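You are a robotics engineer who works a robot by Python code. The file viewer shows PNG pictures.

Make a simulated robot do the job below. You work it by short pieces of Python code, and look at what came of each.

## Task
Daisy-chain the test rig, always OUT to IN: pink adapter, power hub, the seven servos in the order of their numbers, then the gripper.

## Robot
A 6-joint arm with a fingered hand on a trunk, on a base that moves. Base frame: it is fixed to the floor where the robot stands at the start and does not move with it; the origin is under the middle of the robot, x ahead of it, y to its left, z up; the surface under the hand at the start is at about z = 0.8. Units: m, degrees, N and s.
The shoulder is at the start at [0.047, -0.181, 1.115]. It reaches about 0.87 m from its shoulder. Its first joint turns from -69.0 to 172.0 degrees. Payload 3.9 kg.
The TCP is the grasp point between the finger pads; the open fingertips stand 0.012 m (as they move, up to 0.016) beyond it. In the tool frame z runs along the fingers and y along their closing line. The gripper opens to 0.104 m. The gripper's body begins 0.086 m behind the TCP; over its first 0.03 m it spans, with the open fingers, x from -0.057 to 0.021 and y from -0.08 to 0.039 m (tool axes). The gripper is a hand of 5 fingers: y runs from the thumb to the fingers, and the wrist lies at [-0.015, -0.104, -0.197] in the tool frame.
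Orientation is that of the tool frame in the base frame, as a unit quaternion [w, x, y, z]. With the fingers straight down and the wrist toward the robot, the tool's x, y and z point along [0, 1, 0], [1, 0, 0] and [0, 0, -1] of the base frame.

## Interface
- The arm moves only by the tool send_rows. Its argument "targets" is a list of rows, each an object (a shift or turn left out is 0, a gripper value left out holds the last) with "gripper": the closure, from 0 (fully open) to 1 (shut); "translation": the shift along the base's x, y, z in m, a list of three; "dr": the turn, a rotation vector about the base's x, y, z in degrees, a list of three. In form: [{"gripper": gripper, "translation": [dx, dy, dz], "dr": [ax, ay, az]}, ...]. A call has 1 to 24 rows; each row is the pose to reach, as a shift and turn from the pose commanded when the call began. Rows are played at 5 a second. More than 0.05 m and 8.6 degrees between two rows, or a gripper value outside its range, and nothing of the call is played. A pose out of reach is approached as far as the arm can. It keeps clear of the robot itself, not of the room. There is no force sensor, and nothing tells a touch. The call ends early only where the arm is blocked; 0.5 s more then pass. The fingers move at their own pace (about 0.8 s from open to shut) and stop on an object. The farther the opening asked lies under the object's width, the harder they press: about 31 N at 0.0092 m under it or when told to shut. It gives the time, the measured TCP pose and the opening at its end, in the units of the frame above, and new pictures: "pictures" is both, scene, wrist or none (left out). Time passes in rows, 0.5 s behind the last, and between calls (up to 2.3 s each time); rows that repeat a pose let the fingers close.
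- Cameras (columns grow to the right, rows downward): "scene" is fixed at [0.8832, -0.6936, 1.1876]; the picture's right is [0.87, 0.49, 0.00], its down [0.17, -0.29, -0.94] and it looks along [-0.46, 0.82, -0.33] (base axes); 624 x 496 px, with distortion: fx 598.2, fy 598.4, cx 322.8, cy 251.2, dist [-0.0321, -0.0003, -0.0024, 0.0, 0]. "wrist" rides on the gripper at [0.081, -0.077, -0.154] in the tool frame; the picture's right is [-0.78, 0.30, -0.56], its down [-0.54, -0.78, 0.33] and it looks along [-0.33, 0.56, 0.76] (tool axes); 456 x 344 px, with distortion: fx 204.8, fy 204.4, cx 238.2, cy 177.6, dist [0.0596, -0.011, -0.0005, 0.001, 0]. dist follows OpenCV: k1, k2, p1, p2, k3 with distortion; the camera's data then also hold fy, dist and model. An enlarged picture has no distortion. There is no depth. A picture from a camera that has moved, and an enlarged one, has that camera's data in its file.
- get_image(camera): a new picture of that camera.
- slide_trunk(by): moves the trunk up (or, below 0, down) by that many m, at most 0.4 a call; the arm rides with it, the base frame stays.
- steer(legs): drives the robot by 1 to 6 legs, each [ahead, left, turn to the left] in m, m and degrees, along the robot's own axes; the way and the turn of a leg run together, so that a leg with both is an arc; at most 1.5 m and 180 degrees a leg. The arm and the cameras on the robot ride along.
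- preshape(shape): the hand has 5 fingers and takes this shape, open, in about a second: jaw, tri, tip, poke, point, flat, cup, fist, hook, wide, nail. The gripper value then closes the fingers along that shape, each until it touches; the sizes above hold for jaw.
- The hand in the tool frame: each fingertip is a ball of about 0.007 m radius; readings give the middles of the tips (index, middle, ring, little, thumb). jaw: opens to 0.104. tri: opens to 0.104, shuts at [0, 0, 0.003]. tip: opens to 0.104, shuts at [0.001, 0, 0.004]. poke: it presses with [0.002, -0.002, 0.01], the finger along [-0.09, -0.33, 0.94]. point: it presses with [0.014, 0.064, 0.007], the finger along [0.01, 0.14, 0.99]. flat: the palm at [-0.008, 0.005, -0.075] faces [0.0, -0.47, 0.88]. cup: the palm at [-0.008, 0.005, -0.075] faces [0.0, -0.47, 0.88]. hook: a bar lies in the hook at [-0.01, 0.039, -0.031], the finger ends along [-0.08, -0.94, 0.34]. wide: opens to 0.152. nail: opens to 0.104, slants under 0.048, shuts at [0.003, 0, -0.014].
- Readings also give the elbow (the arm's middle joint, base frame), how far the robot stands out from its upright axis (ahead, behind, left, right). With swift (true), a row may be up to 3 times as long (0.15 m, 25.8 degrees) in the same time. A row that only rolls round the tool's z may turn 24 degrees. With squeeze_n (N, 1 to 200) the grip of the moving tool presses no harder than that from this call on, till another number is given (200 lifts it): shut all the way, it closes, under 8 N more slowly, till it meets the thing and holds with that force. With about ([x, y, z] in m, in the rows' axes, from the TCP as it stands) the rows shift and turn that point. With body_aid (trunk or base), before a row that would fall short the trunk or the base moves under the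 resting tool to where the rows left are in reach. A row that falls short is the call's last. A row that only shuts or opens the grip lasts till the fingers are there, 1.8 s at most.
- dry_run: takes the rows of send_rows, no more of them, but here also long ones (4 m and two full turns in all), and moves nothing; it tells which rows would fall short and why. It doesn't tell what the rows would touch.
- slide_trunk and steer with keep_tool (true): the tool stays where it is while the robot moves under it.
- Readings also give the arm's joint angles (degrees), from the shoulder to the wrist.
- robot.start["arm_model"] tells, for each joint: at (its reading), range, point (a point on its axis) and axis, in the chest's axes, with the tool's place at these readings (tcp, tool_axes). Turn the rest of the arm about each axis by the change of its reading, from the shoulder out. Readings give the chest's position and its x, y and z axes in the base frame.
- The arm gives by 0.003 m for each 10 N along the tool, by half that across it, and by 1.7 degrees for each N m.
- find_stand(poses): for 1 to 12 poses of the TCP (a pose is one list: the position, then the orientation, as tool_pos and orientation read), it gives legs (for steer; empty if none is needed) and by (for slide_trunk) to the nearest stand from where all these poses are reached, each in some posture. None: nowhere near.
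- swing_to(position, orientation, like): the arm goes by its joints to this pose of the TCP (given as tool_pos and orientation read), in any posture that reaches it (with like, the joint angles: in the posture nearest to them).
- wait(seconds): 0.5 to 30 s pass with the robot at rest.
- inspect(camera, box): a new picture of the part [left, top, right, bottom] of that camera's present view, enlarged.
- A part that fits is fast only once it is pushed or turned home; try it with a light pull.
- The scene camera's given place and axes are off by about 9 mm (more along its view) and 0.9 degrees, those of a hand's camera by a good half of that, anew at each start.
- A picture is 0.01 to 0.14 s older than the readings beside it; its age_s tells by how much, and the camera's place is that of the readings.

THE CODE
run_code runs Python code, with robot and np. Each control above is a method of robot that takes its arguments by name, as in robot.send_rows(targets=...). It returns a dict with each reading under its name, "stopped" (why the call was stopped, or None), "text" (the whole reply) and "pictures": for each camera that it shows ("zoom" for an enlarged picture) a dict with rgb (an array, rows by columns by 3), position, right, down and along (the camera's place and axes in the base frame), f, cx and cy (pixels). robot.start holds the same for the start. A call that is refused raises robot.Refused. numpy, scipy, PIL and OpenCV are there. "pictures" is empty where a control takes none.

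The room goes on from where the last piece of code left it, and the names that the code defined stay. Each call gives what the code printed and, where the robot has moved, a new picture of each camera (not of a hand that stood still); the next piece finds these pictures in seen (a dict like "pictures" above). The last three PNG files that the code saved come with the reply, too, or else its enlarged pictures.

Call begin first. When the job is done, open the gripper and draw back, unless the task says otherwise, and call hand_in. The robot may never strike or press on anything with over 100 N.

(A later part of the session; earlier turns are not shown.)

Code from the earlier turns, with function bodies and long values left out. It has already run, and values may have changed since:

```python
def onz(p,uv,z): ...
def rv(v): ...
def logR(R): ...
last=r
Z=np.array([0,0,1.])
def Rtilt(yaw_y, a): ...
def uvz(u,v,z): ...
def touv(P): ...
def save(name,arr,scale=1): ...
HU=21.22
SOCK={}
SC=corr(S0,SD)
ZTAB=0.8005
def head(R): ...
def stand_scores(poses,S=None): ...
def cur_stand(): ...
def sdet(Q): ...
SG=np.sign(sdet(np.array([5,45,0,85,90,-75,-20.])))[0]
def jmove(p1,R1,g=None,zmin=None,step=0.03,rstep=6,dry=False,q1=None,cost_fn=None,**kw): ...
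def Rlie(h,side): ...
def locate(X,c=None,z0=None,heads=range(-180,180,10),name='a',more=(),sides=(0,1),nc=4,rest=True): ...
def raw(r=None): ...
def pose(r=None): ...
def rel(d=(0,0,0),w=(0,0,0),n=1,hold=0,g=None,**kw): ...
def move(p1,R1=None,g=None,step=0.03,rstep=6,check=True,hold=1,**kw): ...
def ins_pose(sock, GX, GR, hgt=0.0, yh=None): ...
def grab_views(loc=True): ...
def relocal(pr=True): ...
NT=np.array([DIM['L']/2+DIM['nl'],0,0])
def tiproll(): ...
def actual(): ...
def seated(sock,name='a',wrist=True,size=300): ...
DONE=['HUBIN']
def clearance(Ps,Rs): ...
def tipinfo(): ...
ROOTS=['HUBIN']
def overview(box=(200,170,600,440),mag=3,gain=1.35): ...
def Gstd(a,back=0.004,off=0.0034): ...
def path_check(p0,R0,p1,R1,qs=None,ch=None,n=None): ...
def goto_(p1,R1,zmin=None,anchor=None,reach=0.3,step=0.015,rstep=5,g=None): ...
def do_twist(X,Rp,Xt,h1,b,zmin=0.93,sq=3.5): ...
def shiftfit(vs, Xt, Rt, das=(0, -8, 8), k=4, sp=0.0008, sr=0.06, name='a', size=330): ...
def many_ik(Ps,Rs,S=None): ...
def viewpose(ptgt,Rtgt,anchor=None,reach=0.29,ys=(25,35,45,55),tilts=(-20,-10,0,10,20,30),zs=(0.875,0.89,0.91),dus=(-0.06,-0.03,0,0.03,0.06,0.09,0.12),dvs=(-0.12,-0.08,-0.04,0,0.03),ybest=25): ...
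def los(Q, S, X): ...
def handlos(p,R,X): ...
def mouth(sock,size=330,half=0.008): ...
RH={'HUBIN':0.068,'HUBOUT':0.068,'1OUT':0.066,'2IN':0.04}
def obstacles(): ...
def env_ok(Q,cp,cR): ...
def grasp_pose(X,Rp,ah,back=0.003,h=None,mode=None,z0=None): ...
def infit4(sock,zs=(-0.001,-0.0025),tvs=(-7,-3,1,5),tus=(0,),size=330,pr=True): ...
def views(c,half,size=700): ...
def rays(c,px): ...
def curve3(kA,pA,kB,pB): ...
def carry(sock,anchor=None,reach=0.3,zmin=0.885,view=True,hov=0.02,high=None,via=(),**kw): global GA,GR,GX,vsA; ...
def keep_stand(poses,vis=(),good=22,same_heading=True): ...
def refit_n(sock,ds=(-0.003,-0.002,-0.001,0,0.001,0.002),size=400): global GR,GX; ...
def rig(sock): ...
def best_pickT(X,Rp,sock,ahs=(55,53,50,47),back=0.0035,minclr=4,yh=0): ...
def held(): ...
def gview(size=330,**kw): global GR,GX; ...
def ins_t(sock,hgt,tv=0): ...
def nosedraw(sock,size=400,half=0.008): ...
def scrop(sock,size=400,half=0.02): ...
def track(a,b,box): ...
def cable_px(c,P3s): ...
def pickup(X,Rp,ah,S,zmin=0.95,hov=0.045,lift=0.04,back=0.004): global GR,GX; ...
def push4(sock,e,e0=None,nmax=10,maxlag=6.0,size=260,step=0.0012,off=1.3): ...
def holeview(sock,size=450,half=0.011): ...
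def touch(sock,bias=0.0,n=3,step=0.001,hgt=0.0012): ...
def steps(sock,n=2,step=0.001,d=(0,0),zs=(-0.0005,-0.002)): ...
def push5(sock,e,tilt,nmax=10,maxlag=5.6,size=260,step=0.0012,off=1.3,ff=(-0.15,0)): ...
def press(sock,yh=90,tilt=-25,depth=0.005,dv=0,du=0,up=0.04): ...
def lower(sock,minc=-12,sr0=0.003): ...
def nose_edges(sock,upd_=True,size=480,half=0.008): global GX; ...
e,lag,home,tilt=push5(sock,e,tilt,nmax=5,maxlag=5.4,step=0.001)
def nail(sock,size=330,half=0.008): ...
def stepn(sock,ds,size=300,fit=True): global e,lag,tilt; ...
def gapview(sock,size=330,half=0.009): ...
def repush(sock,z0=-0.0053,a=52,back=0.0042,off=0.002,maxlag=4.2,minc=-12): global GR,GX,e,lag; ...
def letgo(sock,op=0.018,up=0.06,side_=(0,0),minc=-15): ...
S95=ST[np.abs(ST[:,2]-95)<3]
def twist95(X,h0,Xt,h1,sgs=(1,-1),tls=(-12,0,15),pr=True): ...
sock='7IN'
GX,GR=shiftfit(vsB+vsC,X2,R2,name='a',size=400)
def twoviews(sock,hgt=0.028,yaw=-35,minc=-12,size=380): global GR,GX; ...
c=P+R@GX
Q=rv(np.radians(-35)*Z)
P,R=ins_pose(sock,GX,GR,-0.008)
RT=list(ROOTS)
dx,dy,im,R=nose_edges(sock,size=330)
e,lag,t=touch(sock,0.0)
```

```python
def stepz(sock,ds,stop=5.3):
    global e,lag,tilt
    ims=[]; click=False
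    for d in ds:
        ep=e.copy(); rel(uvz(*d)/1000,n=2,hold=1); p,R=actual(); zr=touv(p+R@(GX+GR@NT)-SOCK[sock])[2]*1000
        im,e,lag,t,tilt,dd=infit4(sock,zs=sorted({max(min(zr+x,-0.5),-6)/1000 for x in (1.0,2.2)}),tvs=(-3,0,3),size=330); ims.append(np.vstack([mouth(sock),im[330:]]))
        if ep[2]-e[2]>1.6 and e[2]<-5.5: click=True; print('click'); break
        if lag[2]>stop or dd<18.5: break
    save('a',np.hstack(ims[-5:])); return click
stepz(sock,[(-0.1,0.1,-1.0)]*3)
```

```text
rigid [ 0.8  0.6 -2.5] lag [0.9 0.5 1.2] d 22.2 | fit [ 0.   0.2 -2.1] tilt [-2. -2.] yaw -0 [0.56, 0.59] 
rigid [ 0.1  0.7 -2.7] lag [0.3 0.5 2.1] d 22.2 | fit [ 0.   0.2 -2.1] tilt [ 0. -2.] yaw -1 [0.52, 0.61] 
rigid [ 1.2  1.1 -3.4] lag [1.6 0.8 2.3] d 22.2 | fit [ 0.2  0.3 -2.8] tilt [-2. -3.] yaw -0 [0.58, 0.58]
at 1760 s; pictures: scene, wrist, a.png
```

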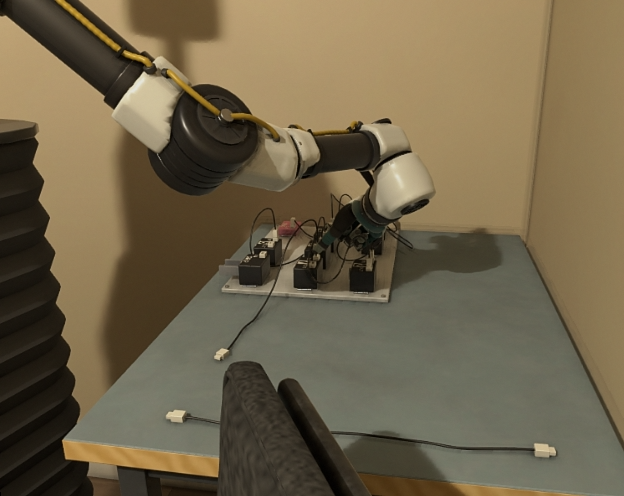

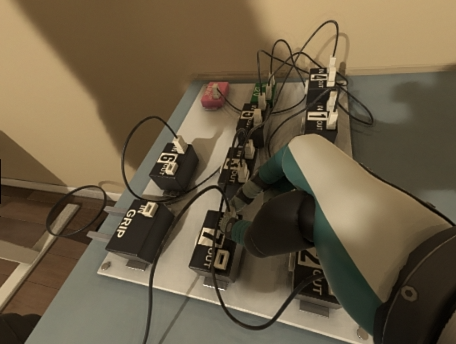

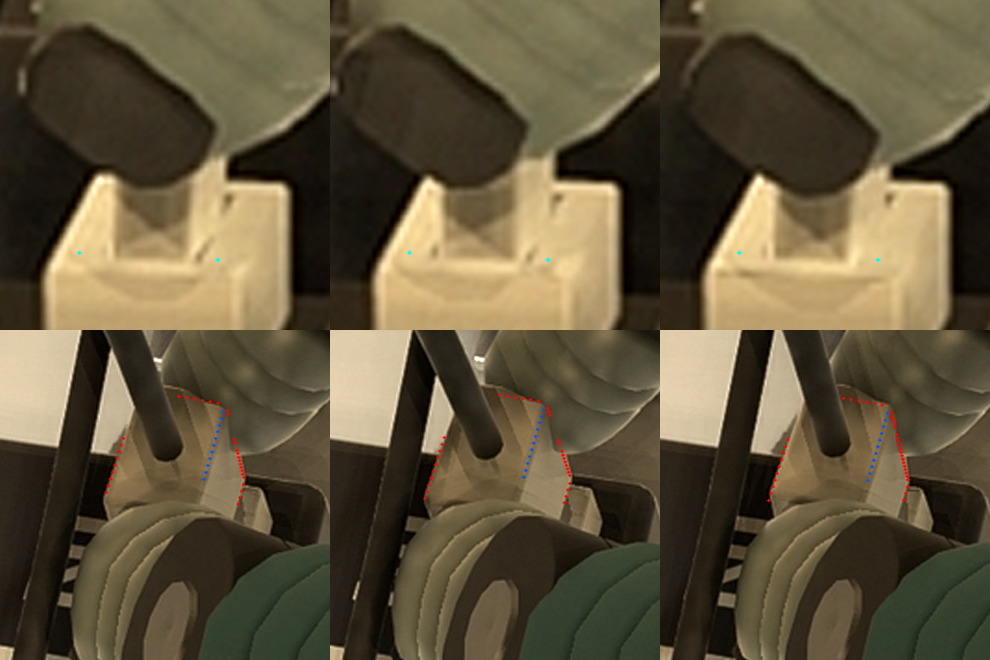

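```python
stepz(sock,[(-0.3,-0.15,-1.0)]*3)
```

```text
rigid [ 0.6  1.  -3.7] lag [1.3 0.8 3. ] d 22.2 | fit [ 0.1  0.3 -2.7] tilt [-1. -3.] yaw -1 [0.56, 0.58] 
rigid [ 0.5  1.1 -4.1] lag [1.4 1.  3.6] d 22.0 | fit [ 0.2  0.2 -1.7] tilt [-1. -3.] yaw -1 [0.55, 0.58] 
rigid [ 0.5  1.3 -5.4] lag [1.7 1.4 3.3] d 22.0 | fit [ 0.1  0.3 -4.1] tilt [ 0. -3.] yaw -1 [0.61, 0.49]
at 1762 s; pictures: scene, wrist, a.png
```

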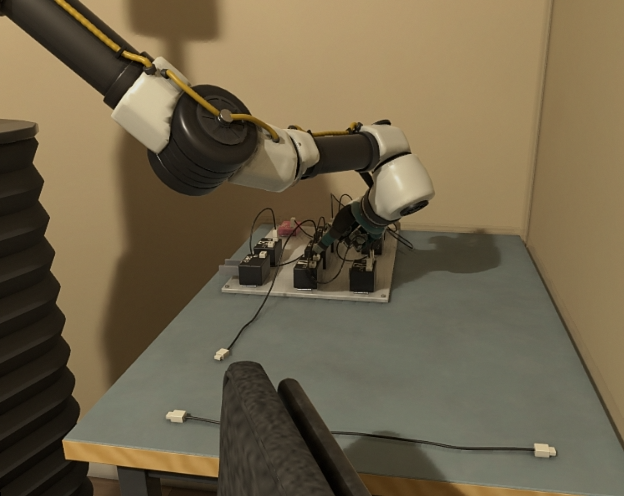

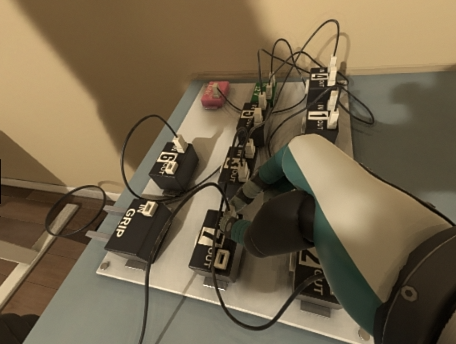

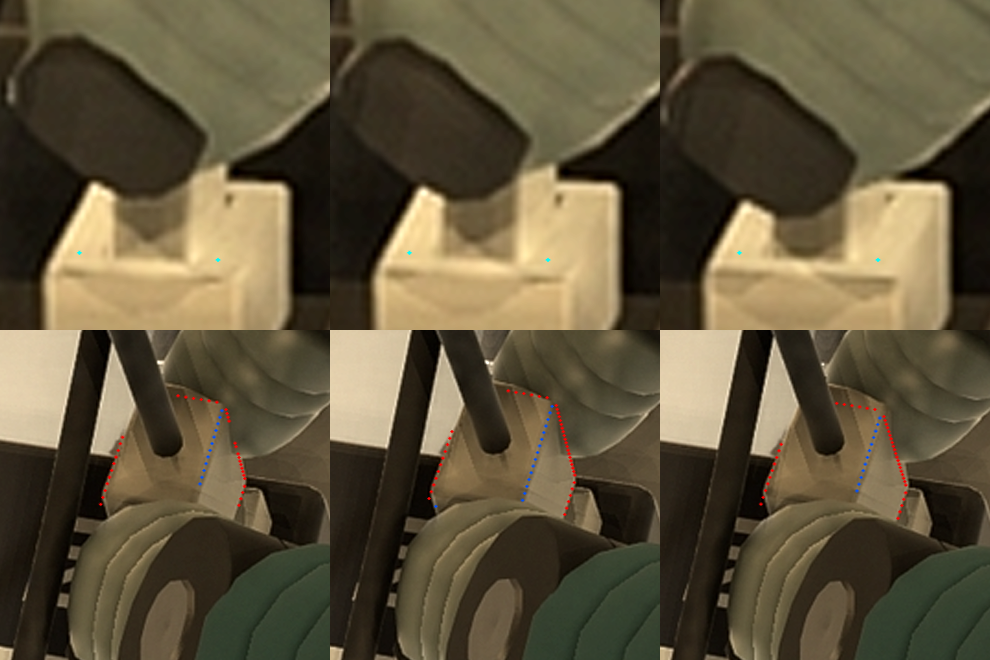

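```python
ck=stepz(sock,[(-0.15,-0.2,-1.0)]*4)
```

```text
rigid [ 0.1  0.7 -5.2] lag [1.6 1.  4.5] d 22.0 | fit [ 0.2  0.2 -2.8] tilt [ 0. -4.] yaw -2 [0.56, 0.61] 
rigid [ 0.3  1.1 -6.1] lag [2.  1.6 4.6] d 22.0 | fit [-0.1  0.1 -4.8] tilt [ 0. -3.] yaw -1 [0.63, 0.5] 
rigid [-0.2  0.7 -6.3] lag [1.5 1.5 5.5] d 22.0 | fit [ 0.2  0.1 -3.4] tilt [ 1. -4.] yaw -2 [0.56, 0.62]
at 1764 s; pictures: scene, wrist, a.png
```

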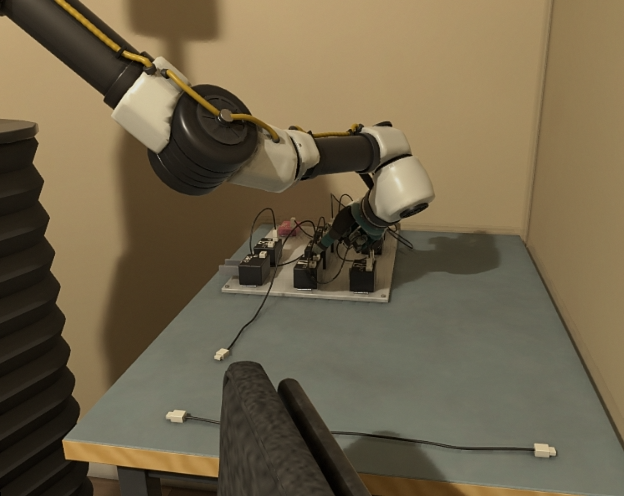

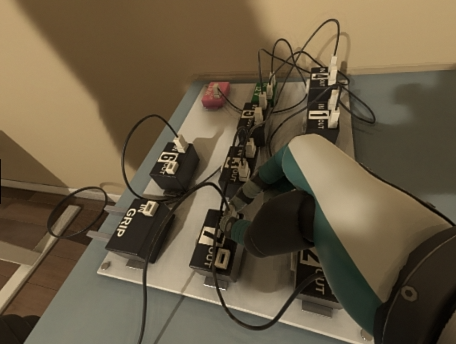

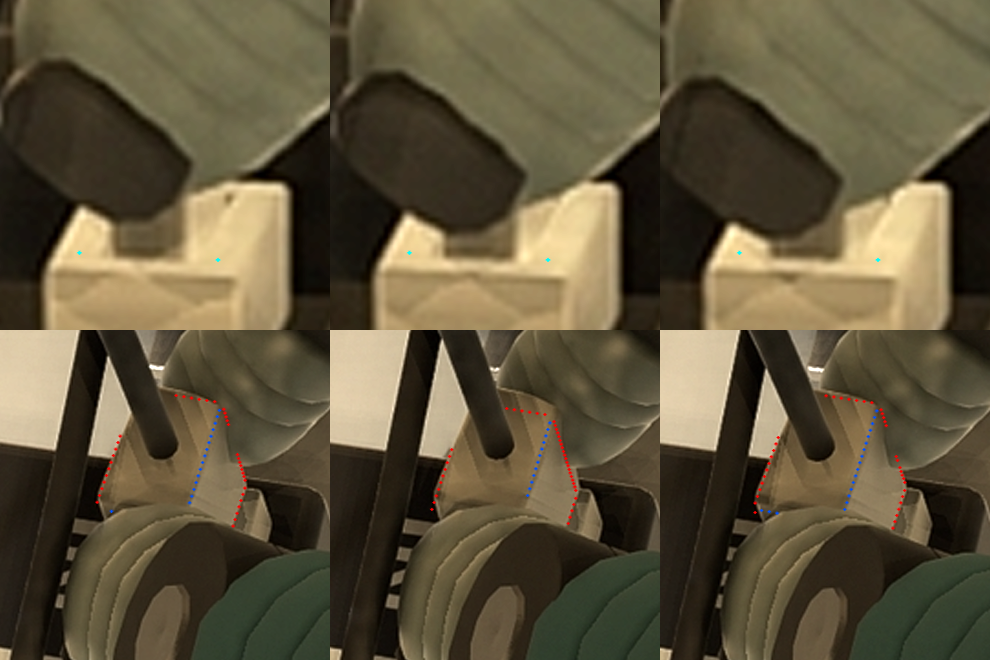

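```python
ck=stepz(sock,[(0.5,-0.7,0),(0.3,-0.6,0),(0,0,-0.5)],stop=6.0); save('b',overview((280,190,420,300),6))
```

```text
rigid [ 0.8  1.  -7.6] lag [2.1 2.5 4.1] d 22.0 | fit [-0.1  0.3 -6.2] tilt [-1. -2.] yaw -2 [0.67, 0.54] 
rigid [ 0.6  0.5 -8.1] lag [1.6 2.5 3.6] d 22.0 | fit [ 0.1  0.3 -6.4] tilt [-0.  0.] yaw -2 [0.6, 0.53] 
rigid [ 0.6  0.3 -8.3] lag [1.6 2.3 3.9] d 22.0 | fit [ 0.2  0.1 -5.8] tilt [-1. -4.] yaw -1 [0.18, 0.66]
at 1767 s; pictures: scene, wrist, a.png, b.png
```

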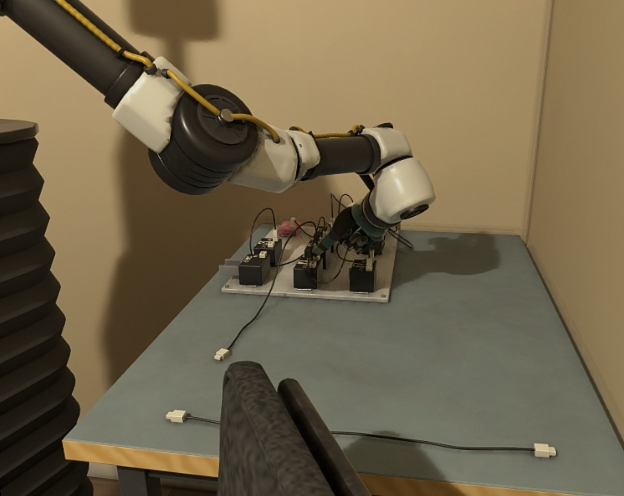

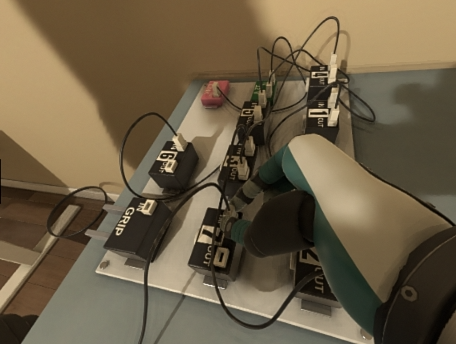

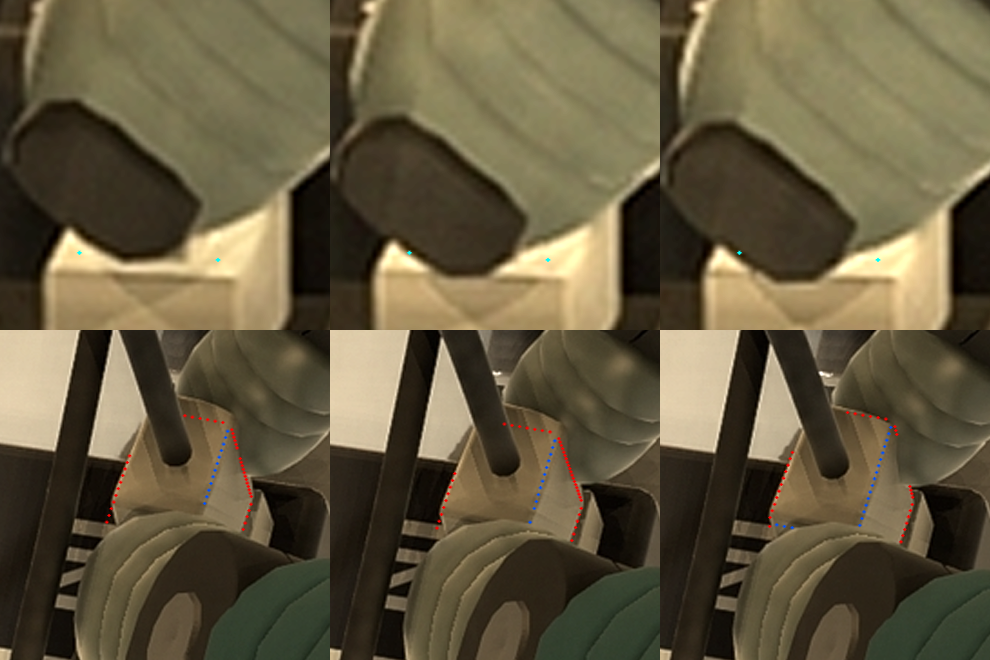

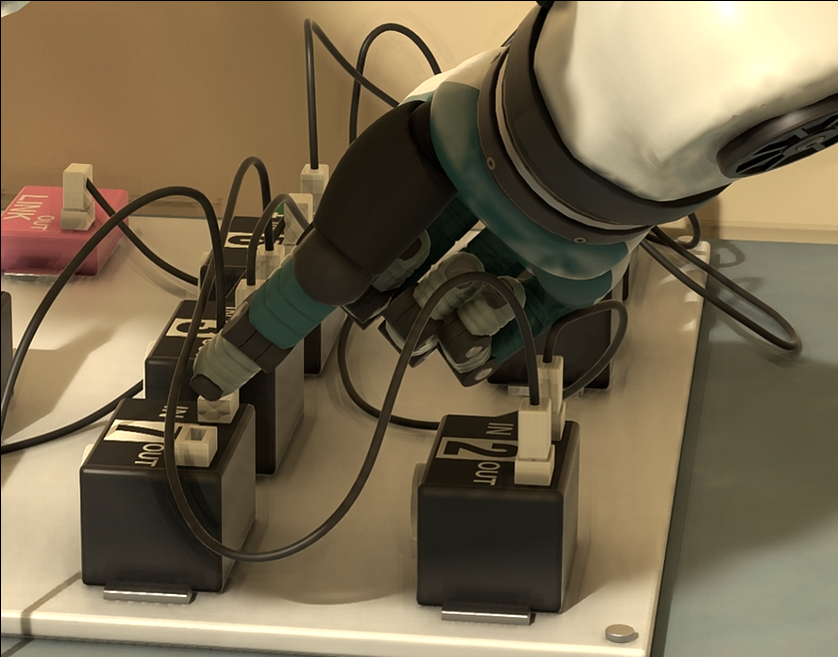

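```python
ck=stepz(sock,[(0,0.1,-0.9)]*4,stop=5.4)
```

```text
rigid [ 1.  -0.  -8.2] lag [1.9 1.9 4.9] d 22.0 | fit [ 0.3 -0.  -5.8] tilt [-2. -4.] yaw -1 [0.19, 0.66] 
rigid [ 1.  -0.1 -8.5] lag [2.  1.7 5.5] d 22.0 | fit [ 0.2  0.  -5.9] tilt [-2. -4.] yaw -1 [0.25, 0.68]
at 1768 s; pictures: scene, wrist, a.png
```

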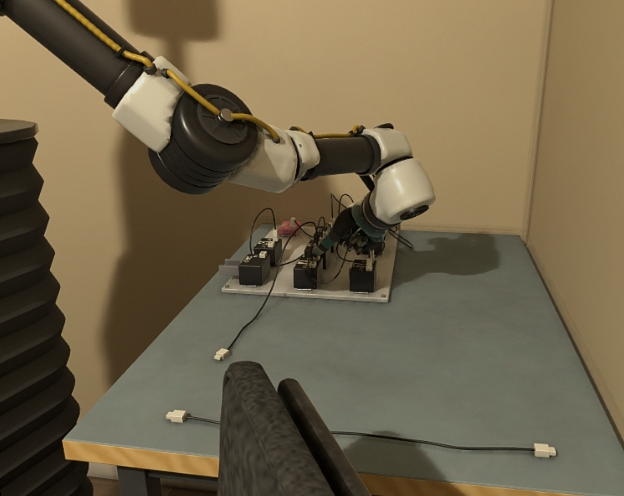

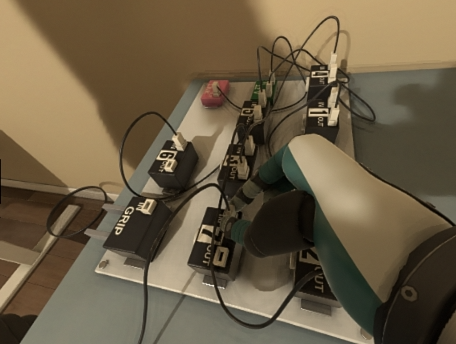

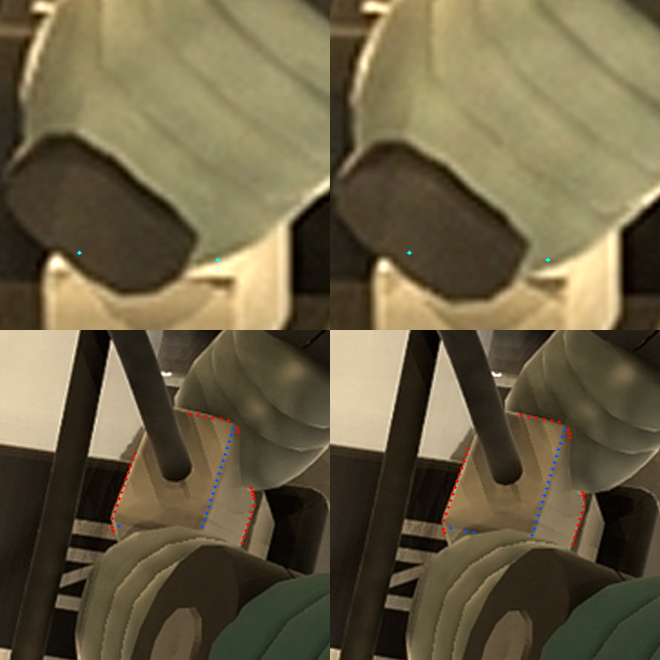

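```python
ck=stepz(sock,[(0,-0.7,0),(0,0,-0.2)],stop=6.2)
letgo(sock,op=0.018,up=0.06,side_=(0.0,0.0))
```

```text
rigid [ 0.7  0.1 -9.7] lag [1.6 2.7 4.3] d 22.0 | fit [ 0.2 -0.1 -6.1] tilt [-2. -3.] yaw -1 [0.59, 0.65] 
rigid [ 0.7 -0.1 -9.9] lag [1.6 2.5 4.4] d 22.0 | fit [ 0.3  0.1 -5.9] tilt [-2. -1.] yaw -1 [0.55, 0.65] 
7IN tip [ 0.33  0.07 -5.72] tilt [-0.2  0. ] [(0.58, 88)]
at 1774 s; pictures: scene, wrist, a.png, b.png
```

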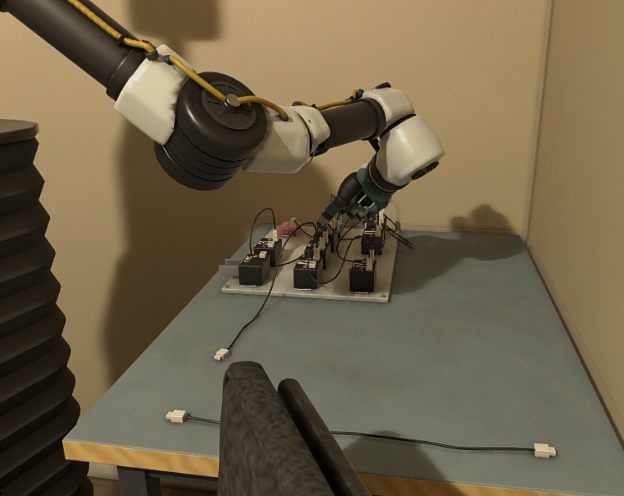

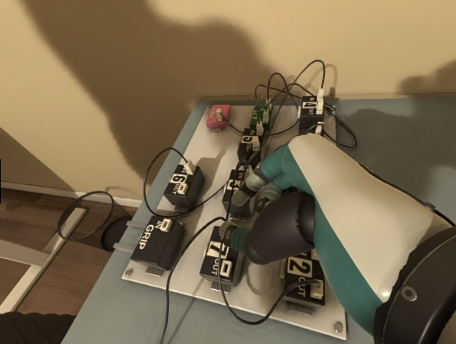

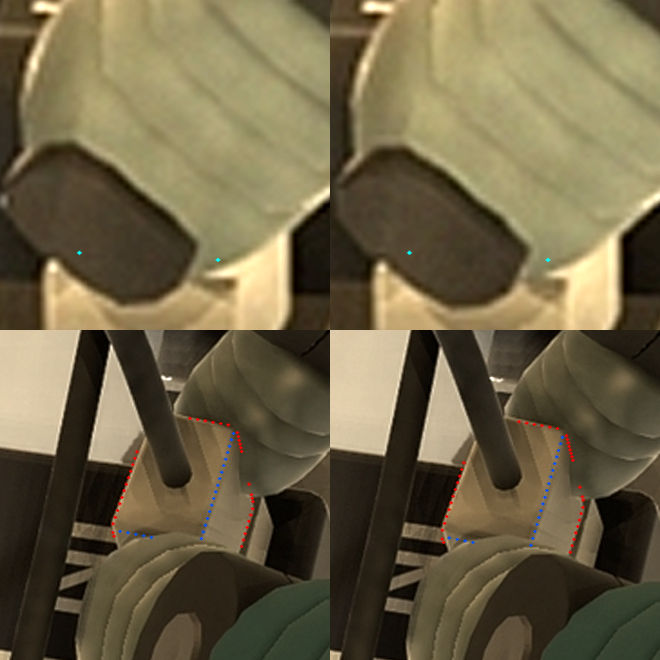

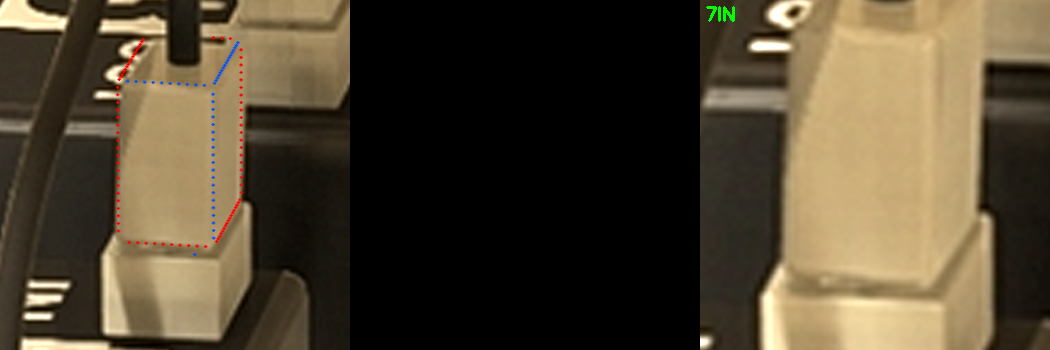

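```python
DONE.append('7IN'); ROOTS.append('7IN'); RH['7IN']=0.055
a=overview((250,150,430,310),5)
p,R=pose(); move(p+uvz(0.0,-0.01,0.035),R,step=0.012,minc=-20)
b_=overview((250,150,430,310),5); h=min(a.shape[0],b_.shape[0]); save('b',np.hstack([a[:h],b_[:h]]))
for s_ in ('2IN','2OUT','1OUT','3OUT'): seated(s_,name=None)
X,Rp=locate(onz(SC,[(221,354)],ZTAB+0.004)[0],name='a'); print(np.linalg.norm(X-SOCK['7IN']))
```

```text
2IN tip [-0.08 -0.   -5.39] tilt [-0.6 -0.2] [(0.54, 87)]
2OUT tip [ 0.04 -0.26 -5.99] tilt [ 0.7 -0.8] [(0.63, 86), (0.66, 79)]
1OUT tip [-0.19  0.04 -5.59] tilt [-0.1  0.2] [(0.67, 85)]
3OUT tip [-0.07 -0.06 -5.84] tilt [-0.1 -0.3] [(0.63, 86)]
plug [ 0.3227 -0.2995  0.8046] head -106.3 up [0.01 0.02 1.  ] score 1.11 iou 0.69 next [(1.06, 0, -106), (0.69, 0, 74), (0.69, 0, 82)]
0.29150262113879294
at 1775 s; pictures: scene, wrist, b.png, a.png
```

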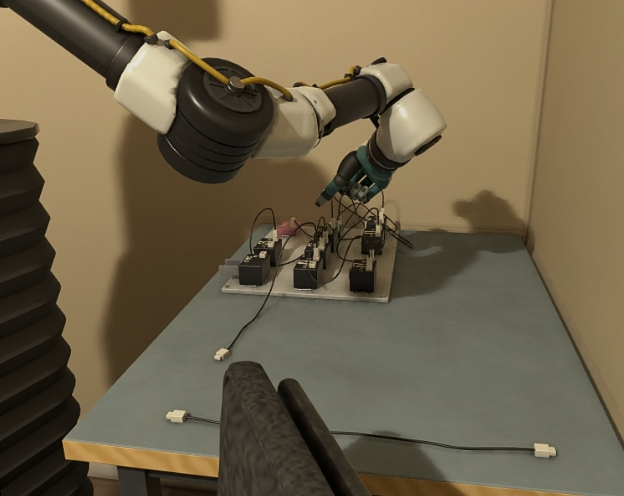

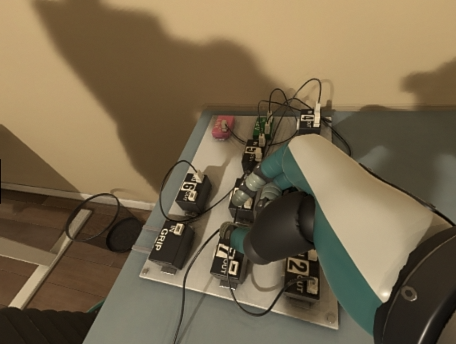

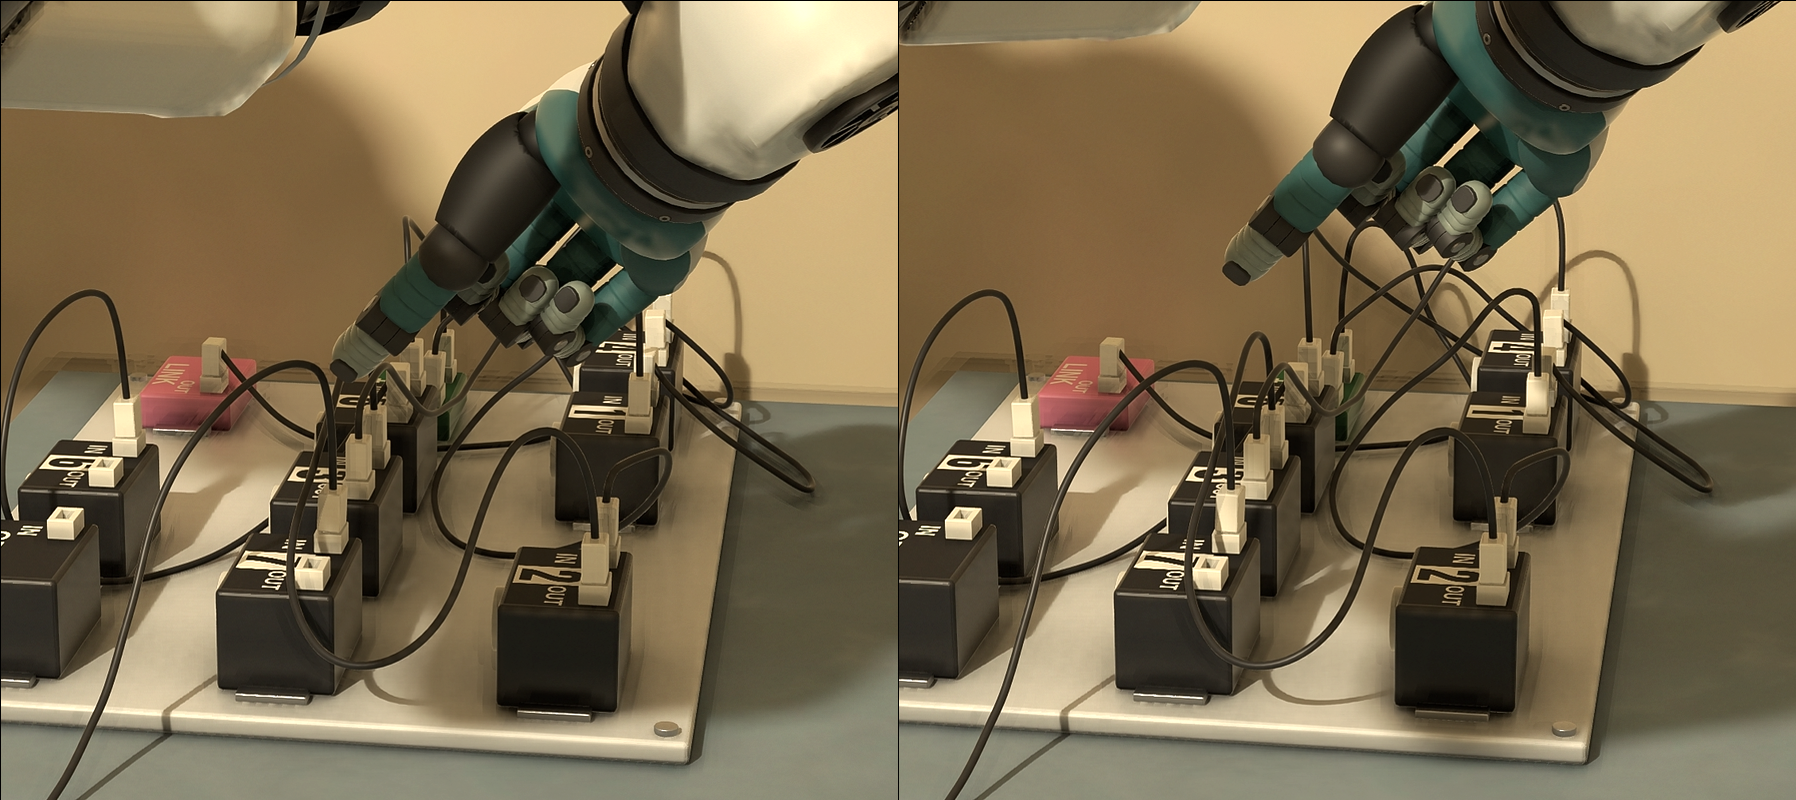

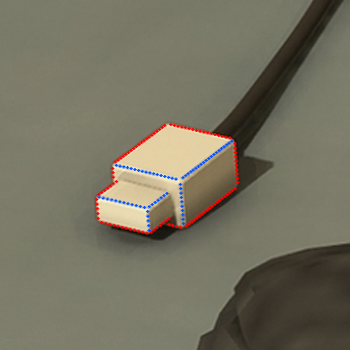

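```python
sock='6OUT'; PI=[ins_pose(sock,*Gstd(50),-0.006),ins_pose(sock,*Gstd(50),0.03)]
scI,QI=stand_scores(PI,S95); scI=np.where(los(QI[0],S95,PI[0][0]-0.012*Z)<0.005,3,scI); good=S95[scI>16]; sI=scI[scI>16]; print([(g[[0,1,3]].round(3).tolist(),round(s)) for g,s in zip(good,sI)])
for (u,v) in ((0.3227,-0.2995),(0.40,-0.29),(0.45,-0.28),(0.50,-0.26)):
    row=[]
    for h in range(-105,-29,15):
        pk,Rk=grasp_pose(uvz(u,v,X[2]),Rlie(h,0),53,0.0035,h=0.0074,z0=ZTAB); c=clearance([pk],[Rk])
        sc,_=stand_scores([(pk,Rk),(pk+0.045*Z,Rk)],good); row.append('%d:c%.0f/s%.0f@%d'%(h,c[0],sc.max(),sc.argmax()))
    print(u,v,' '.join(row))
```

```text
[([-0.16, -0.36, 0.1], 33), ([-0.16, -0.36, 0.2], 22), ([-0.16, -0.312, 0.1], 26), ([-0.16, -0.312, 0.2], 32), ([-0.16, -0.265, 0.1], 17), ([-0.16, -0.265, 0.2], 29), ([-0.16, -0.218, 0.2], 23), ([-0.12, -0.36, 0.2], 35), ([-0.12, -0.312, 0.2], 33), ([-0.12, -0.265, 0.2], 27), ([-0.12, -0.218, 0.2], 19), ([-0.08, -0.36, 0.2], 37), ([-0.08, -0.312, 0.2], 32), ([-0.08, -0.265, 0.2], 25), ([-0.08, -0.218, 0.2], 16), ([-0.045, -0.265, 0.2], 23)]
0.3227 -0.2995 -105:c3/s0@6 -90:c19/s3@6 -75:c19/s15@6 -60:c19/s18@6 -45:c19/s18@5 -30:c19/s18@3
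0.4 -0.29 -105:c-6/s1@1 -90:c9/s8@1 -75:c19/s18@6 -60:c19/s28@1 -45:c19/s28@1 -30:c19/s22@7
0.45 -0.28 -105:c-14/s8@1 -90:c-0/s14@1 -75:c19/s22@6 -60:c19/s32@1 -45:c19/s29@7 -30:c19/s22@11
0.5 -0.26 -105:c-23/s-99@0 -90:c-17/s20@3 -75:c8/s28@1 -60:c19/s37@1 -45:c19/s31@11 -30:c19/s23@11
at 1775 s; pictures: none, as the robot has not moved
```

```python
Xt=uvz(0.44,-0.285,X[2])
for h1 in (-60,-70,-80):
    print(h1); b=twist95(X,head(Rp),Xt,h1)
```

```text
-60
9 (1, 1, 15) [-0.16  -0.312 94.2    0.2  ] (30.7, 'table', 10)
8 (1, 1, 0) [-0.12 -0.36 94.2   0.2 ] (28.7, 'table', 10)
3 (1, 1, -12) [-0.12 -0.36 94.2   0.2 ] (25.6, 'table', 10)
-70
11 (1, 1, 0) [-0.12 -0.36 94.2   0.2 ] (28.7, 'table', 10)
9 (1, 1, 15) [-0.08  -0.265 94.2    0.2  ] (30.7, 'table', 10)
6 (1, 1, -12) [-0.12 -0.36 94.2   0.2 ] (25.6, 'table', 10)
-80
14 (1, 1, 0) [-0.12 -0.36 94.2   0.2 ] (28.7, 'table', 10)
10 (1, 1, 15) [-0.08  -0.265 94.2    0.2  ] (30.7, 'table', 10)
9 (1, 1, -12) [-0.12 -0.36 94.2   0.2 ] (25.6, 'table', 10)
at 1775 s; pictures: none, as the robot has not moved
```

```python
b=twist95(X,head(Rp),Xt,-60,pr=False); im=do_twist(X,Rp,Xt,-60,b,zmin=0.95); X,Rp=locate(Xt,heads=range(-110,-20,10),sides=(0,),name='b'); save('a',im)
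```

```text
ride [ 0.39 -0.06  0.95] -> [ 0.31 -0.01  0.95]
stand [-0.162 -0.313 94.4    0.2  ]
hand corr [ 0.5 -0.6  0.9] [(76, 78)]
hand corr [ 0.1 -0.7  1. ] [(80, 89)]
idx [0.3, 10.5, 4.3] th [0.1, -11.4, 3.1] d 21.9 w 6.4
idx [0.8, 7.7, 3.4] th [-1.2, -13.9, 3.6] d 21.7 w 6.0
['out of reach, approached as far as the arm can: row 3 (row 3: joint 1 at its end (1 is at the shoulder); short by 0.012 m and 0.0 degrees)']
plug [ 0.4388 -0.2839  0.8046] head -54.2 up [ 0.01 -0.01  1.  ] score 1.17 iou 0.85 next [(1.12, 0, -54), (0.46, 0, -40), (0.46, 0, -37)]
at 1793 s; pictures: scene, wrist, b.png, a.png
```

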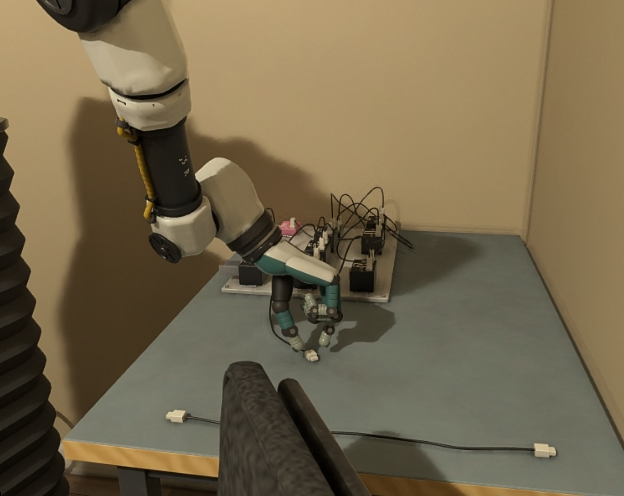

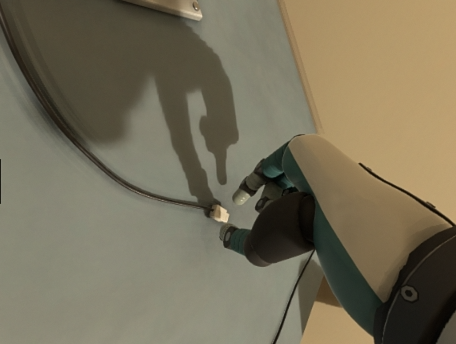

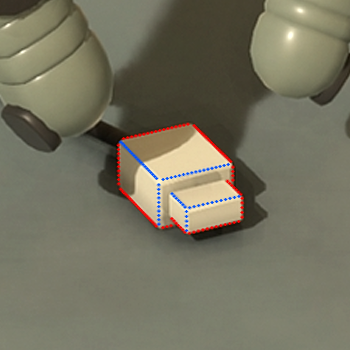

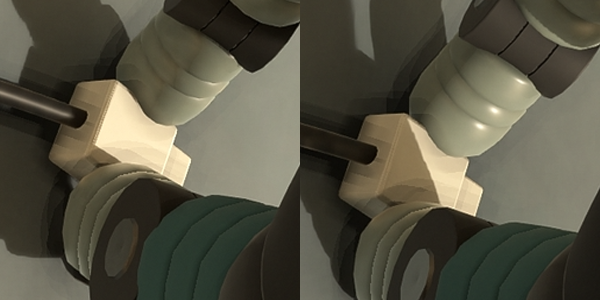

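```python
print(np.round(last['joint angles']),touv(pose()[0]),touv(raw()[0]))
S=cur_stand(); pk,Rk=grasp_pose(X,Rp,53,0.0035,h=0.0074,z0=ZTAB); sc,Qs=stand_scores([(pk,Rk),(pk+0.045*Z,Rk)]+PI,S[None]); print(clearance([pk],[Rk]),sc,Qs[:,0].round())
```

```text
[-64.  77.   0. 105.  -5. -49. 112.] [ 0.4386 -0.2854  0.8273] [ 0.4386 -0.2854  0.8273]
(19.1, 'table', 5) [28.4558] [[-22.  27.   0.  87. -38. -73.  43.]
 [-25.  32.   0.  98. -33. -80.  40.]
 [ 23.  36.   0.  61.  84. -77. -27.]
 [ 21.  39.   0.  69.  86. -77. -20.]]
at 1793 s; pictures: none, as the robot has not moved
```

```python
p,R=pose()
for d in ((0,0,0.03),(0,0.02,0.03),(0.02,0,0.03),(0.02,0.02,0.04),(-0.02,0.02,0.04),(0,0.04,0.05)):
    c=path_check(p,R,p+uvz(*d),R); print(d,c[0],np.round(c[2]) if c[2] is not None else None)
for tl in (25,35,45):
    R2=Rtilt(HU+30,tl); c=path_check(p,R,p+0.03*Z,R2); print(tl,c[0],np.round(c[2]))
print(jmove(pk+0.06*Z,Rk,zmin=0.826,dry=True).round(3))
```

```text
(0, 0, 0.03) False [-59.  71.   0. 106.  -3. -51. 103.]
(0, 0.02, 0.03) False [-62.  76.   0. 106.  -3. -51. 108.]
(0.02, 0, 0.03) False [-59.  71.   0. 105.  -2. -50. 102.]
(0.02, 0.02, 0.04) False [-61.  74.   0. 105.  -3. -50. 106.]
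(-0.02, 0.02, 0.04) False [-62.  75.   0. 107.  -4. -51. 108.]
(0, 0.04, 0.05) False [-63.  77.   0. 106.  -3. -51. 110.]
25 False [-66.  80.   0. 107.  -3. -53. 112.]
35 True [-37.  49.   0. 107.  -9. -77.  63.]
45 True [-28.  38.   0. 102. -21. -83.  49.]
q1 [-27.  34. 101. -31. -82.  40.] viol 0.00 z 0.827..0.871 u 0.44..0.44 v -0.29..-0.28 det 0.01
[[ 0.439 -0.285  0.827]
 [ 0.441 -0.284  0.835]
 [ 0.442 -0.284  0.84 ]
 [ 0.442 -0.284  0.843]
 [ 0.441 -0.285  0.846]
 [ 0.441 -0.285  0.849]
 [ 0.441 -0.285  0.854]
 [ 0.44  -0.283  0.86 ]
 [ 0.435 -0.279  0.871]]
at 1793 s; pictures: none, as the robot has not moved
```

```python
p,R=pose(); move(p+0.03*Z,Rtilt(HU+30,45),step=0.005,rstep=2.5); print(np.round(last['joint angles']),touv(pose()[0]),touv(raw()[0]))
X,Rp=locate(X,heads=range(-80,-20,10),sides=(0,),name=None)
ok=pickup(X,Rp,53,cur_stand(),zmin=0.85); print(ok)
```

```text
[-29.  39.   0. 103. -21. -84.  49.] [ 0.4392 -0.2849  0.8582] [ 0.4397 -0.2843  0.8592]
plug [ 0.4388 -0.2839  0.8046] head -54.3 up [ 0.01 -0.01  1.  ] score 1.12 iou 0.89 next [(1.09, 0, -54), (1.05, 0, -54), (1.02, 0, -54)]
clr (19.1, 'table', 5)
hand corr [ 0.4 -0.   1.3] [(63, 68)]
hand corr [0.5 0.6 0.3] [(67, 68)]
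hand corr [-0.1 -0.4  1.1] [(67, 69)]
final off [-0.5  0.2  1.7]
PC in plug [-4.4  0.7  3.2]
idx [0.6, 11.6, 4.9] th [0.3, -10.8, 3.0] d 22.5 w 2.9
idx [0.6, 11.6, 4.9] th [-1.0, -11.7, 2.8] d 23.4 w 4.2
in hand [ 0.7 -1.2  9. ] W a 52.7 n.y -0.1 roll 0.0 pinch in plug [-4.4  1.2  3.3] 
idx [0.6, 11.6, 4.9] th [-1.0, -11.7, 2.8] d 23.4 w 4.2
True
at 1805 s; pictures: scene, wrist, a.png
```

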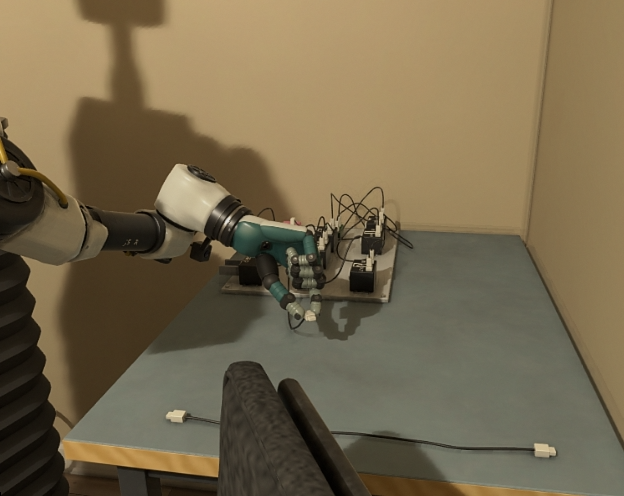

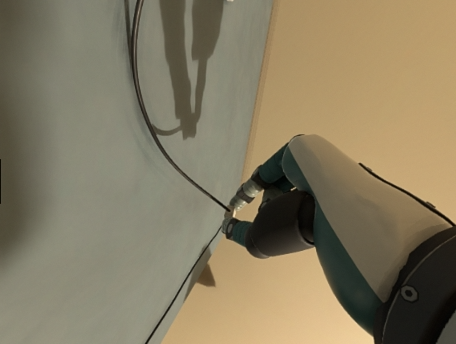

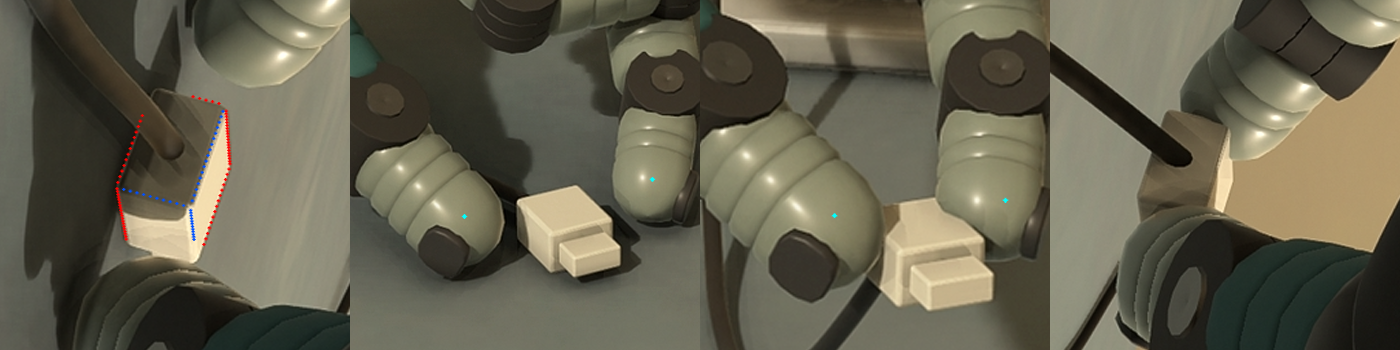

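```python
anchor=SOCK['7IN']; pH,RHh=ins_pose(sock,GX,GR,0.02)
Pv,Rv=viewpose(pH,RHh,anchor,0.28,ys=(25,35),tilts=(-10,0,10),zs=(0.92,0.935),dus=(0.05,0.08),dvs=(-0.2,-0.17),ybest=25)
p,R=pose(); goto_(p+uvz(-0.015,0.04,0.035),R); goto_(Pv,Rv,zmin=0.9); print(tipinfo()); relocal()
vsA=grab_views(); GX,GR=shiftfit(vsA,GX,GR,name='a',size=400); print(tiproll()); save('b',overview((190,130,430,375),4))
```

```text
view [ 0.363 -0.133  0.92 ] (25, 10) 14
idx [0.6, 11.6, 4.9] th [1.0, -11.0, 2.9] d 22.7 w 5.7
reloc [ 0.6  0.5 -0.1] 12 0.21
reloc [0.1 0.  0.2] 12 0.16
in hand [ 2.  -1.6  8.3] W a 54.1 n.y -4.1 roll 0.8 pinch in plug [-3.2  1.3  3.9] [(0.66, 100), (0.66, 37)]
in hand [ 2.  -1.6  8.3] W a 54.0 n.y -4.0 roll 0.9 pinch in plug [-3.2  1.3  3.9] [(0.66, 100), (0.66, 38)]
tips d 22.7 roll 2.2 ny -0.7
at 1808 s; pictures: scene, wrist, a.png, b.png
```

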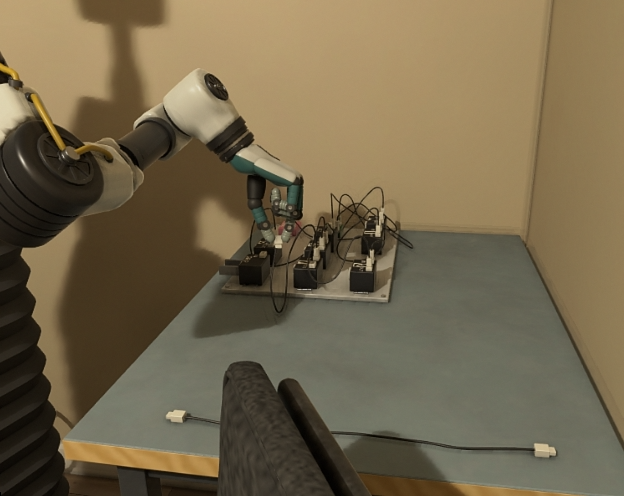

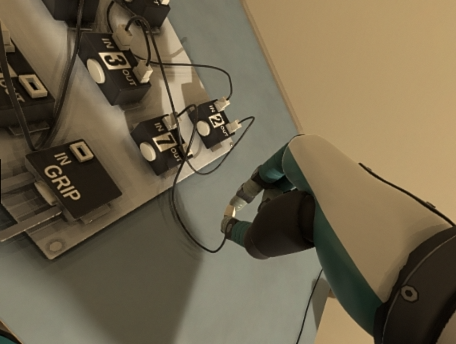

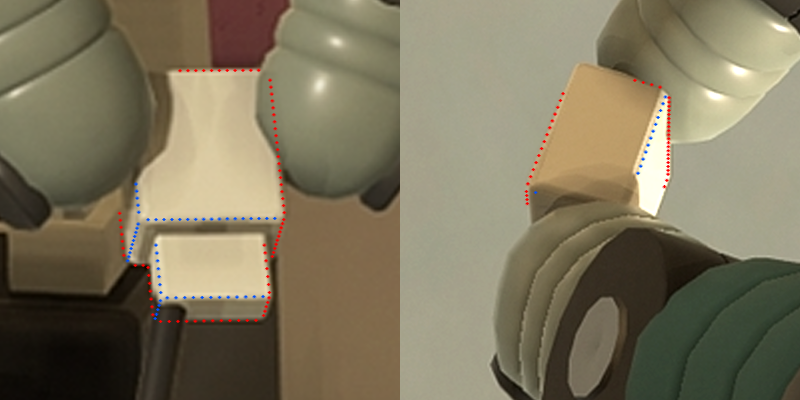

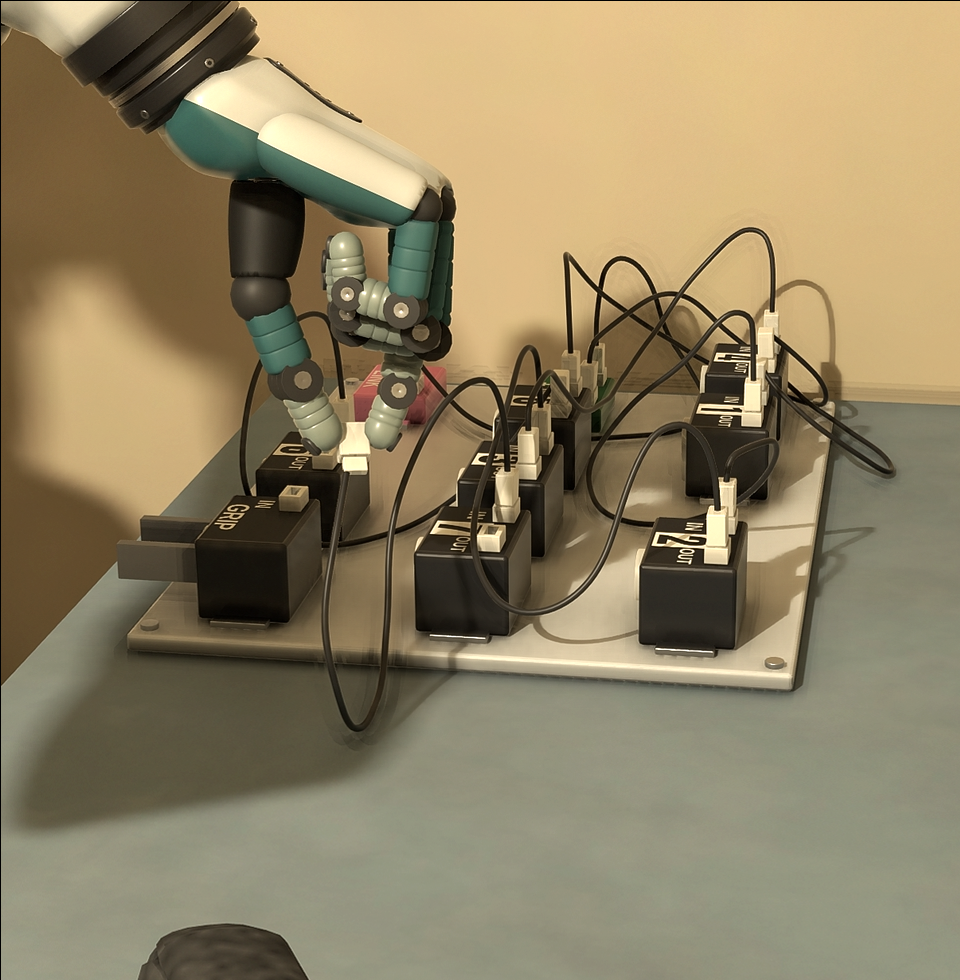

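```python
pH,RHh=ins_pose(sock,GX,GR,0.02); p,R=pose(); w=logR(RHh@R.T); print(touv(pH),clearance([pH,pH-0.027*Z],[RHh,RHh]))
ims=[]
for Wp,f in ((uvz(0.345,-0.09,0.935),0.45),(uvz(0.335,-0.04,0.94),0.85),(uvz(0.33,0.0,0.935),1.0),(uvz(0.32,0.028,0.915),1.0)):
    move(Wp,rv(w*f)@R,step=0.015,rstep=5,minc=-10); print(tipinfo()); ims.append(overview((220,150,380,320),3))
h=min(i.shape[0] for i in ims); save('b',np.hstack([i[:h] for i in ims]))
```

```text
[0.3132 0.0365 0.8902] (-0.9, '3OUTroot', 19)
Traceback (most recent call last):
  File "code442", line 5, in <module>
    move(Wp,rv(w*f)@R,step=0.015,rstep=5,minc=-10); print(tipinfo()); ims.append(overview((220,150,380,320),3))
    ~~~~^^^^^^^^^^^^^^^^^^^^^^^^^^^^^^^^^^^^^^^^^^
  File "code51", line 46, in move
    if not c[0] or SG*sdet(c[2])[0]<0.05: raise RuntimeError('path not feasible %s'%(c,))
                                          ^^^^^^^^^^^^^^^^^^^^^^^^^^^^^^^^^^^^^^^^^^^^^^^
RuntimeError: path not feasible (False, np.float64(0.4444444444444444), array([-29.0067,  61.5332,   0.    , 123.044 ,  18.883 , -68.1759,  73.4826]), -1)
at 1808 s; pictures: none, as the robot has not moved
```

```python
print(np.round(last['joint angles']))
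for Wp,f in ((uvz(0.345,-0.09,0.935),0.45),(uvz(0.36,-0.09,0.935),0.45),(uvz(0.35,-0.06,0.94),0.7),(uvz(0.335,-0.04,0.94),0.85),(uvz(0.33,0.0,0.935),1.0),(uvz(0.32,0.028,0.915),1.0)):
    sc,Q=many_ik([Wp],[rv(w*f)@R]); print(touv(Wp),f,sc.round(),Q[0].round(),(SG*sdet(Q)).round(2),clearance([Wp],[rv(w*f)@R]))
print(jmove(uvz(0.335,-0.04,0.94),rv(w*0.85)@R,zmin=0.918,dry=True).round(3))
```

```text
[-17.  38.   0. 121.  -0. -90.  61.]
[ 0.345 -0.09   0.935] 0.45 [-99.] [0. 0. 0. 0. 0. 0. 0.] [0.] (65.2, '7INroot', 0)
[ 0.36  -0.09   0.935] 0.45 [-99.] [0. 0. 0. 0. 0. 0. 0.] [0.] (58.2, '7INroot', 0)
[ 0.35 -0.06  0.94] 0.7 [0.] [-35.  88.   0. 109.  84. -18.  26.] [0.] (49.0, '7INroot', 10)
[ 0.335 -0.04   0.94 ] 0.85 [11.] [-12.  67.   0. 100.  97. -44.  -3.] [0.24] (41.7, '7INroot', 14)
[0.33  0.    0.935] 1.0 [26.] [  8.  51.   0.  84.  98. -67. -18.] [0.57] (32.1, '7INroot', 14)
[0.32  0.028 0.915] 1.0 [30.] [ 13.  44.   0.  79.  90. -70. -19.] [0.67] (22.6, '3OUTroot', 14)
q1 [-12.  67. 100.  97. -44.  -3.] viol 0.00 z 0.920..0.940 u 0.34..0.36 v -0.13..-0.04 det 0.24
[[ 0.363 -0.133  0.92 ]
 [ 0.36  -0.107  0.922]
 [ 0.358 -0.087  0.924]
 [ 0.356 -0.073  0.926]
 [ 0.353 -0.063  0.928]
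 [ 0.349 -0.056  0.931]
 [ 0.345 -0.05   0.935]
 [ 0.341 -0.045  0.938]
 [ 0.335 -0.04   0.94 ]]
at 1808 s; pictures: none, as the robot has not moved
```

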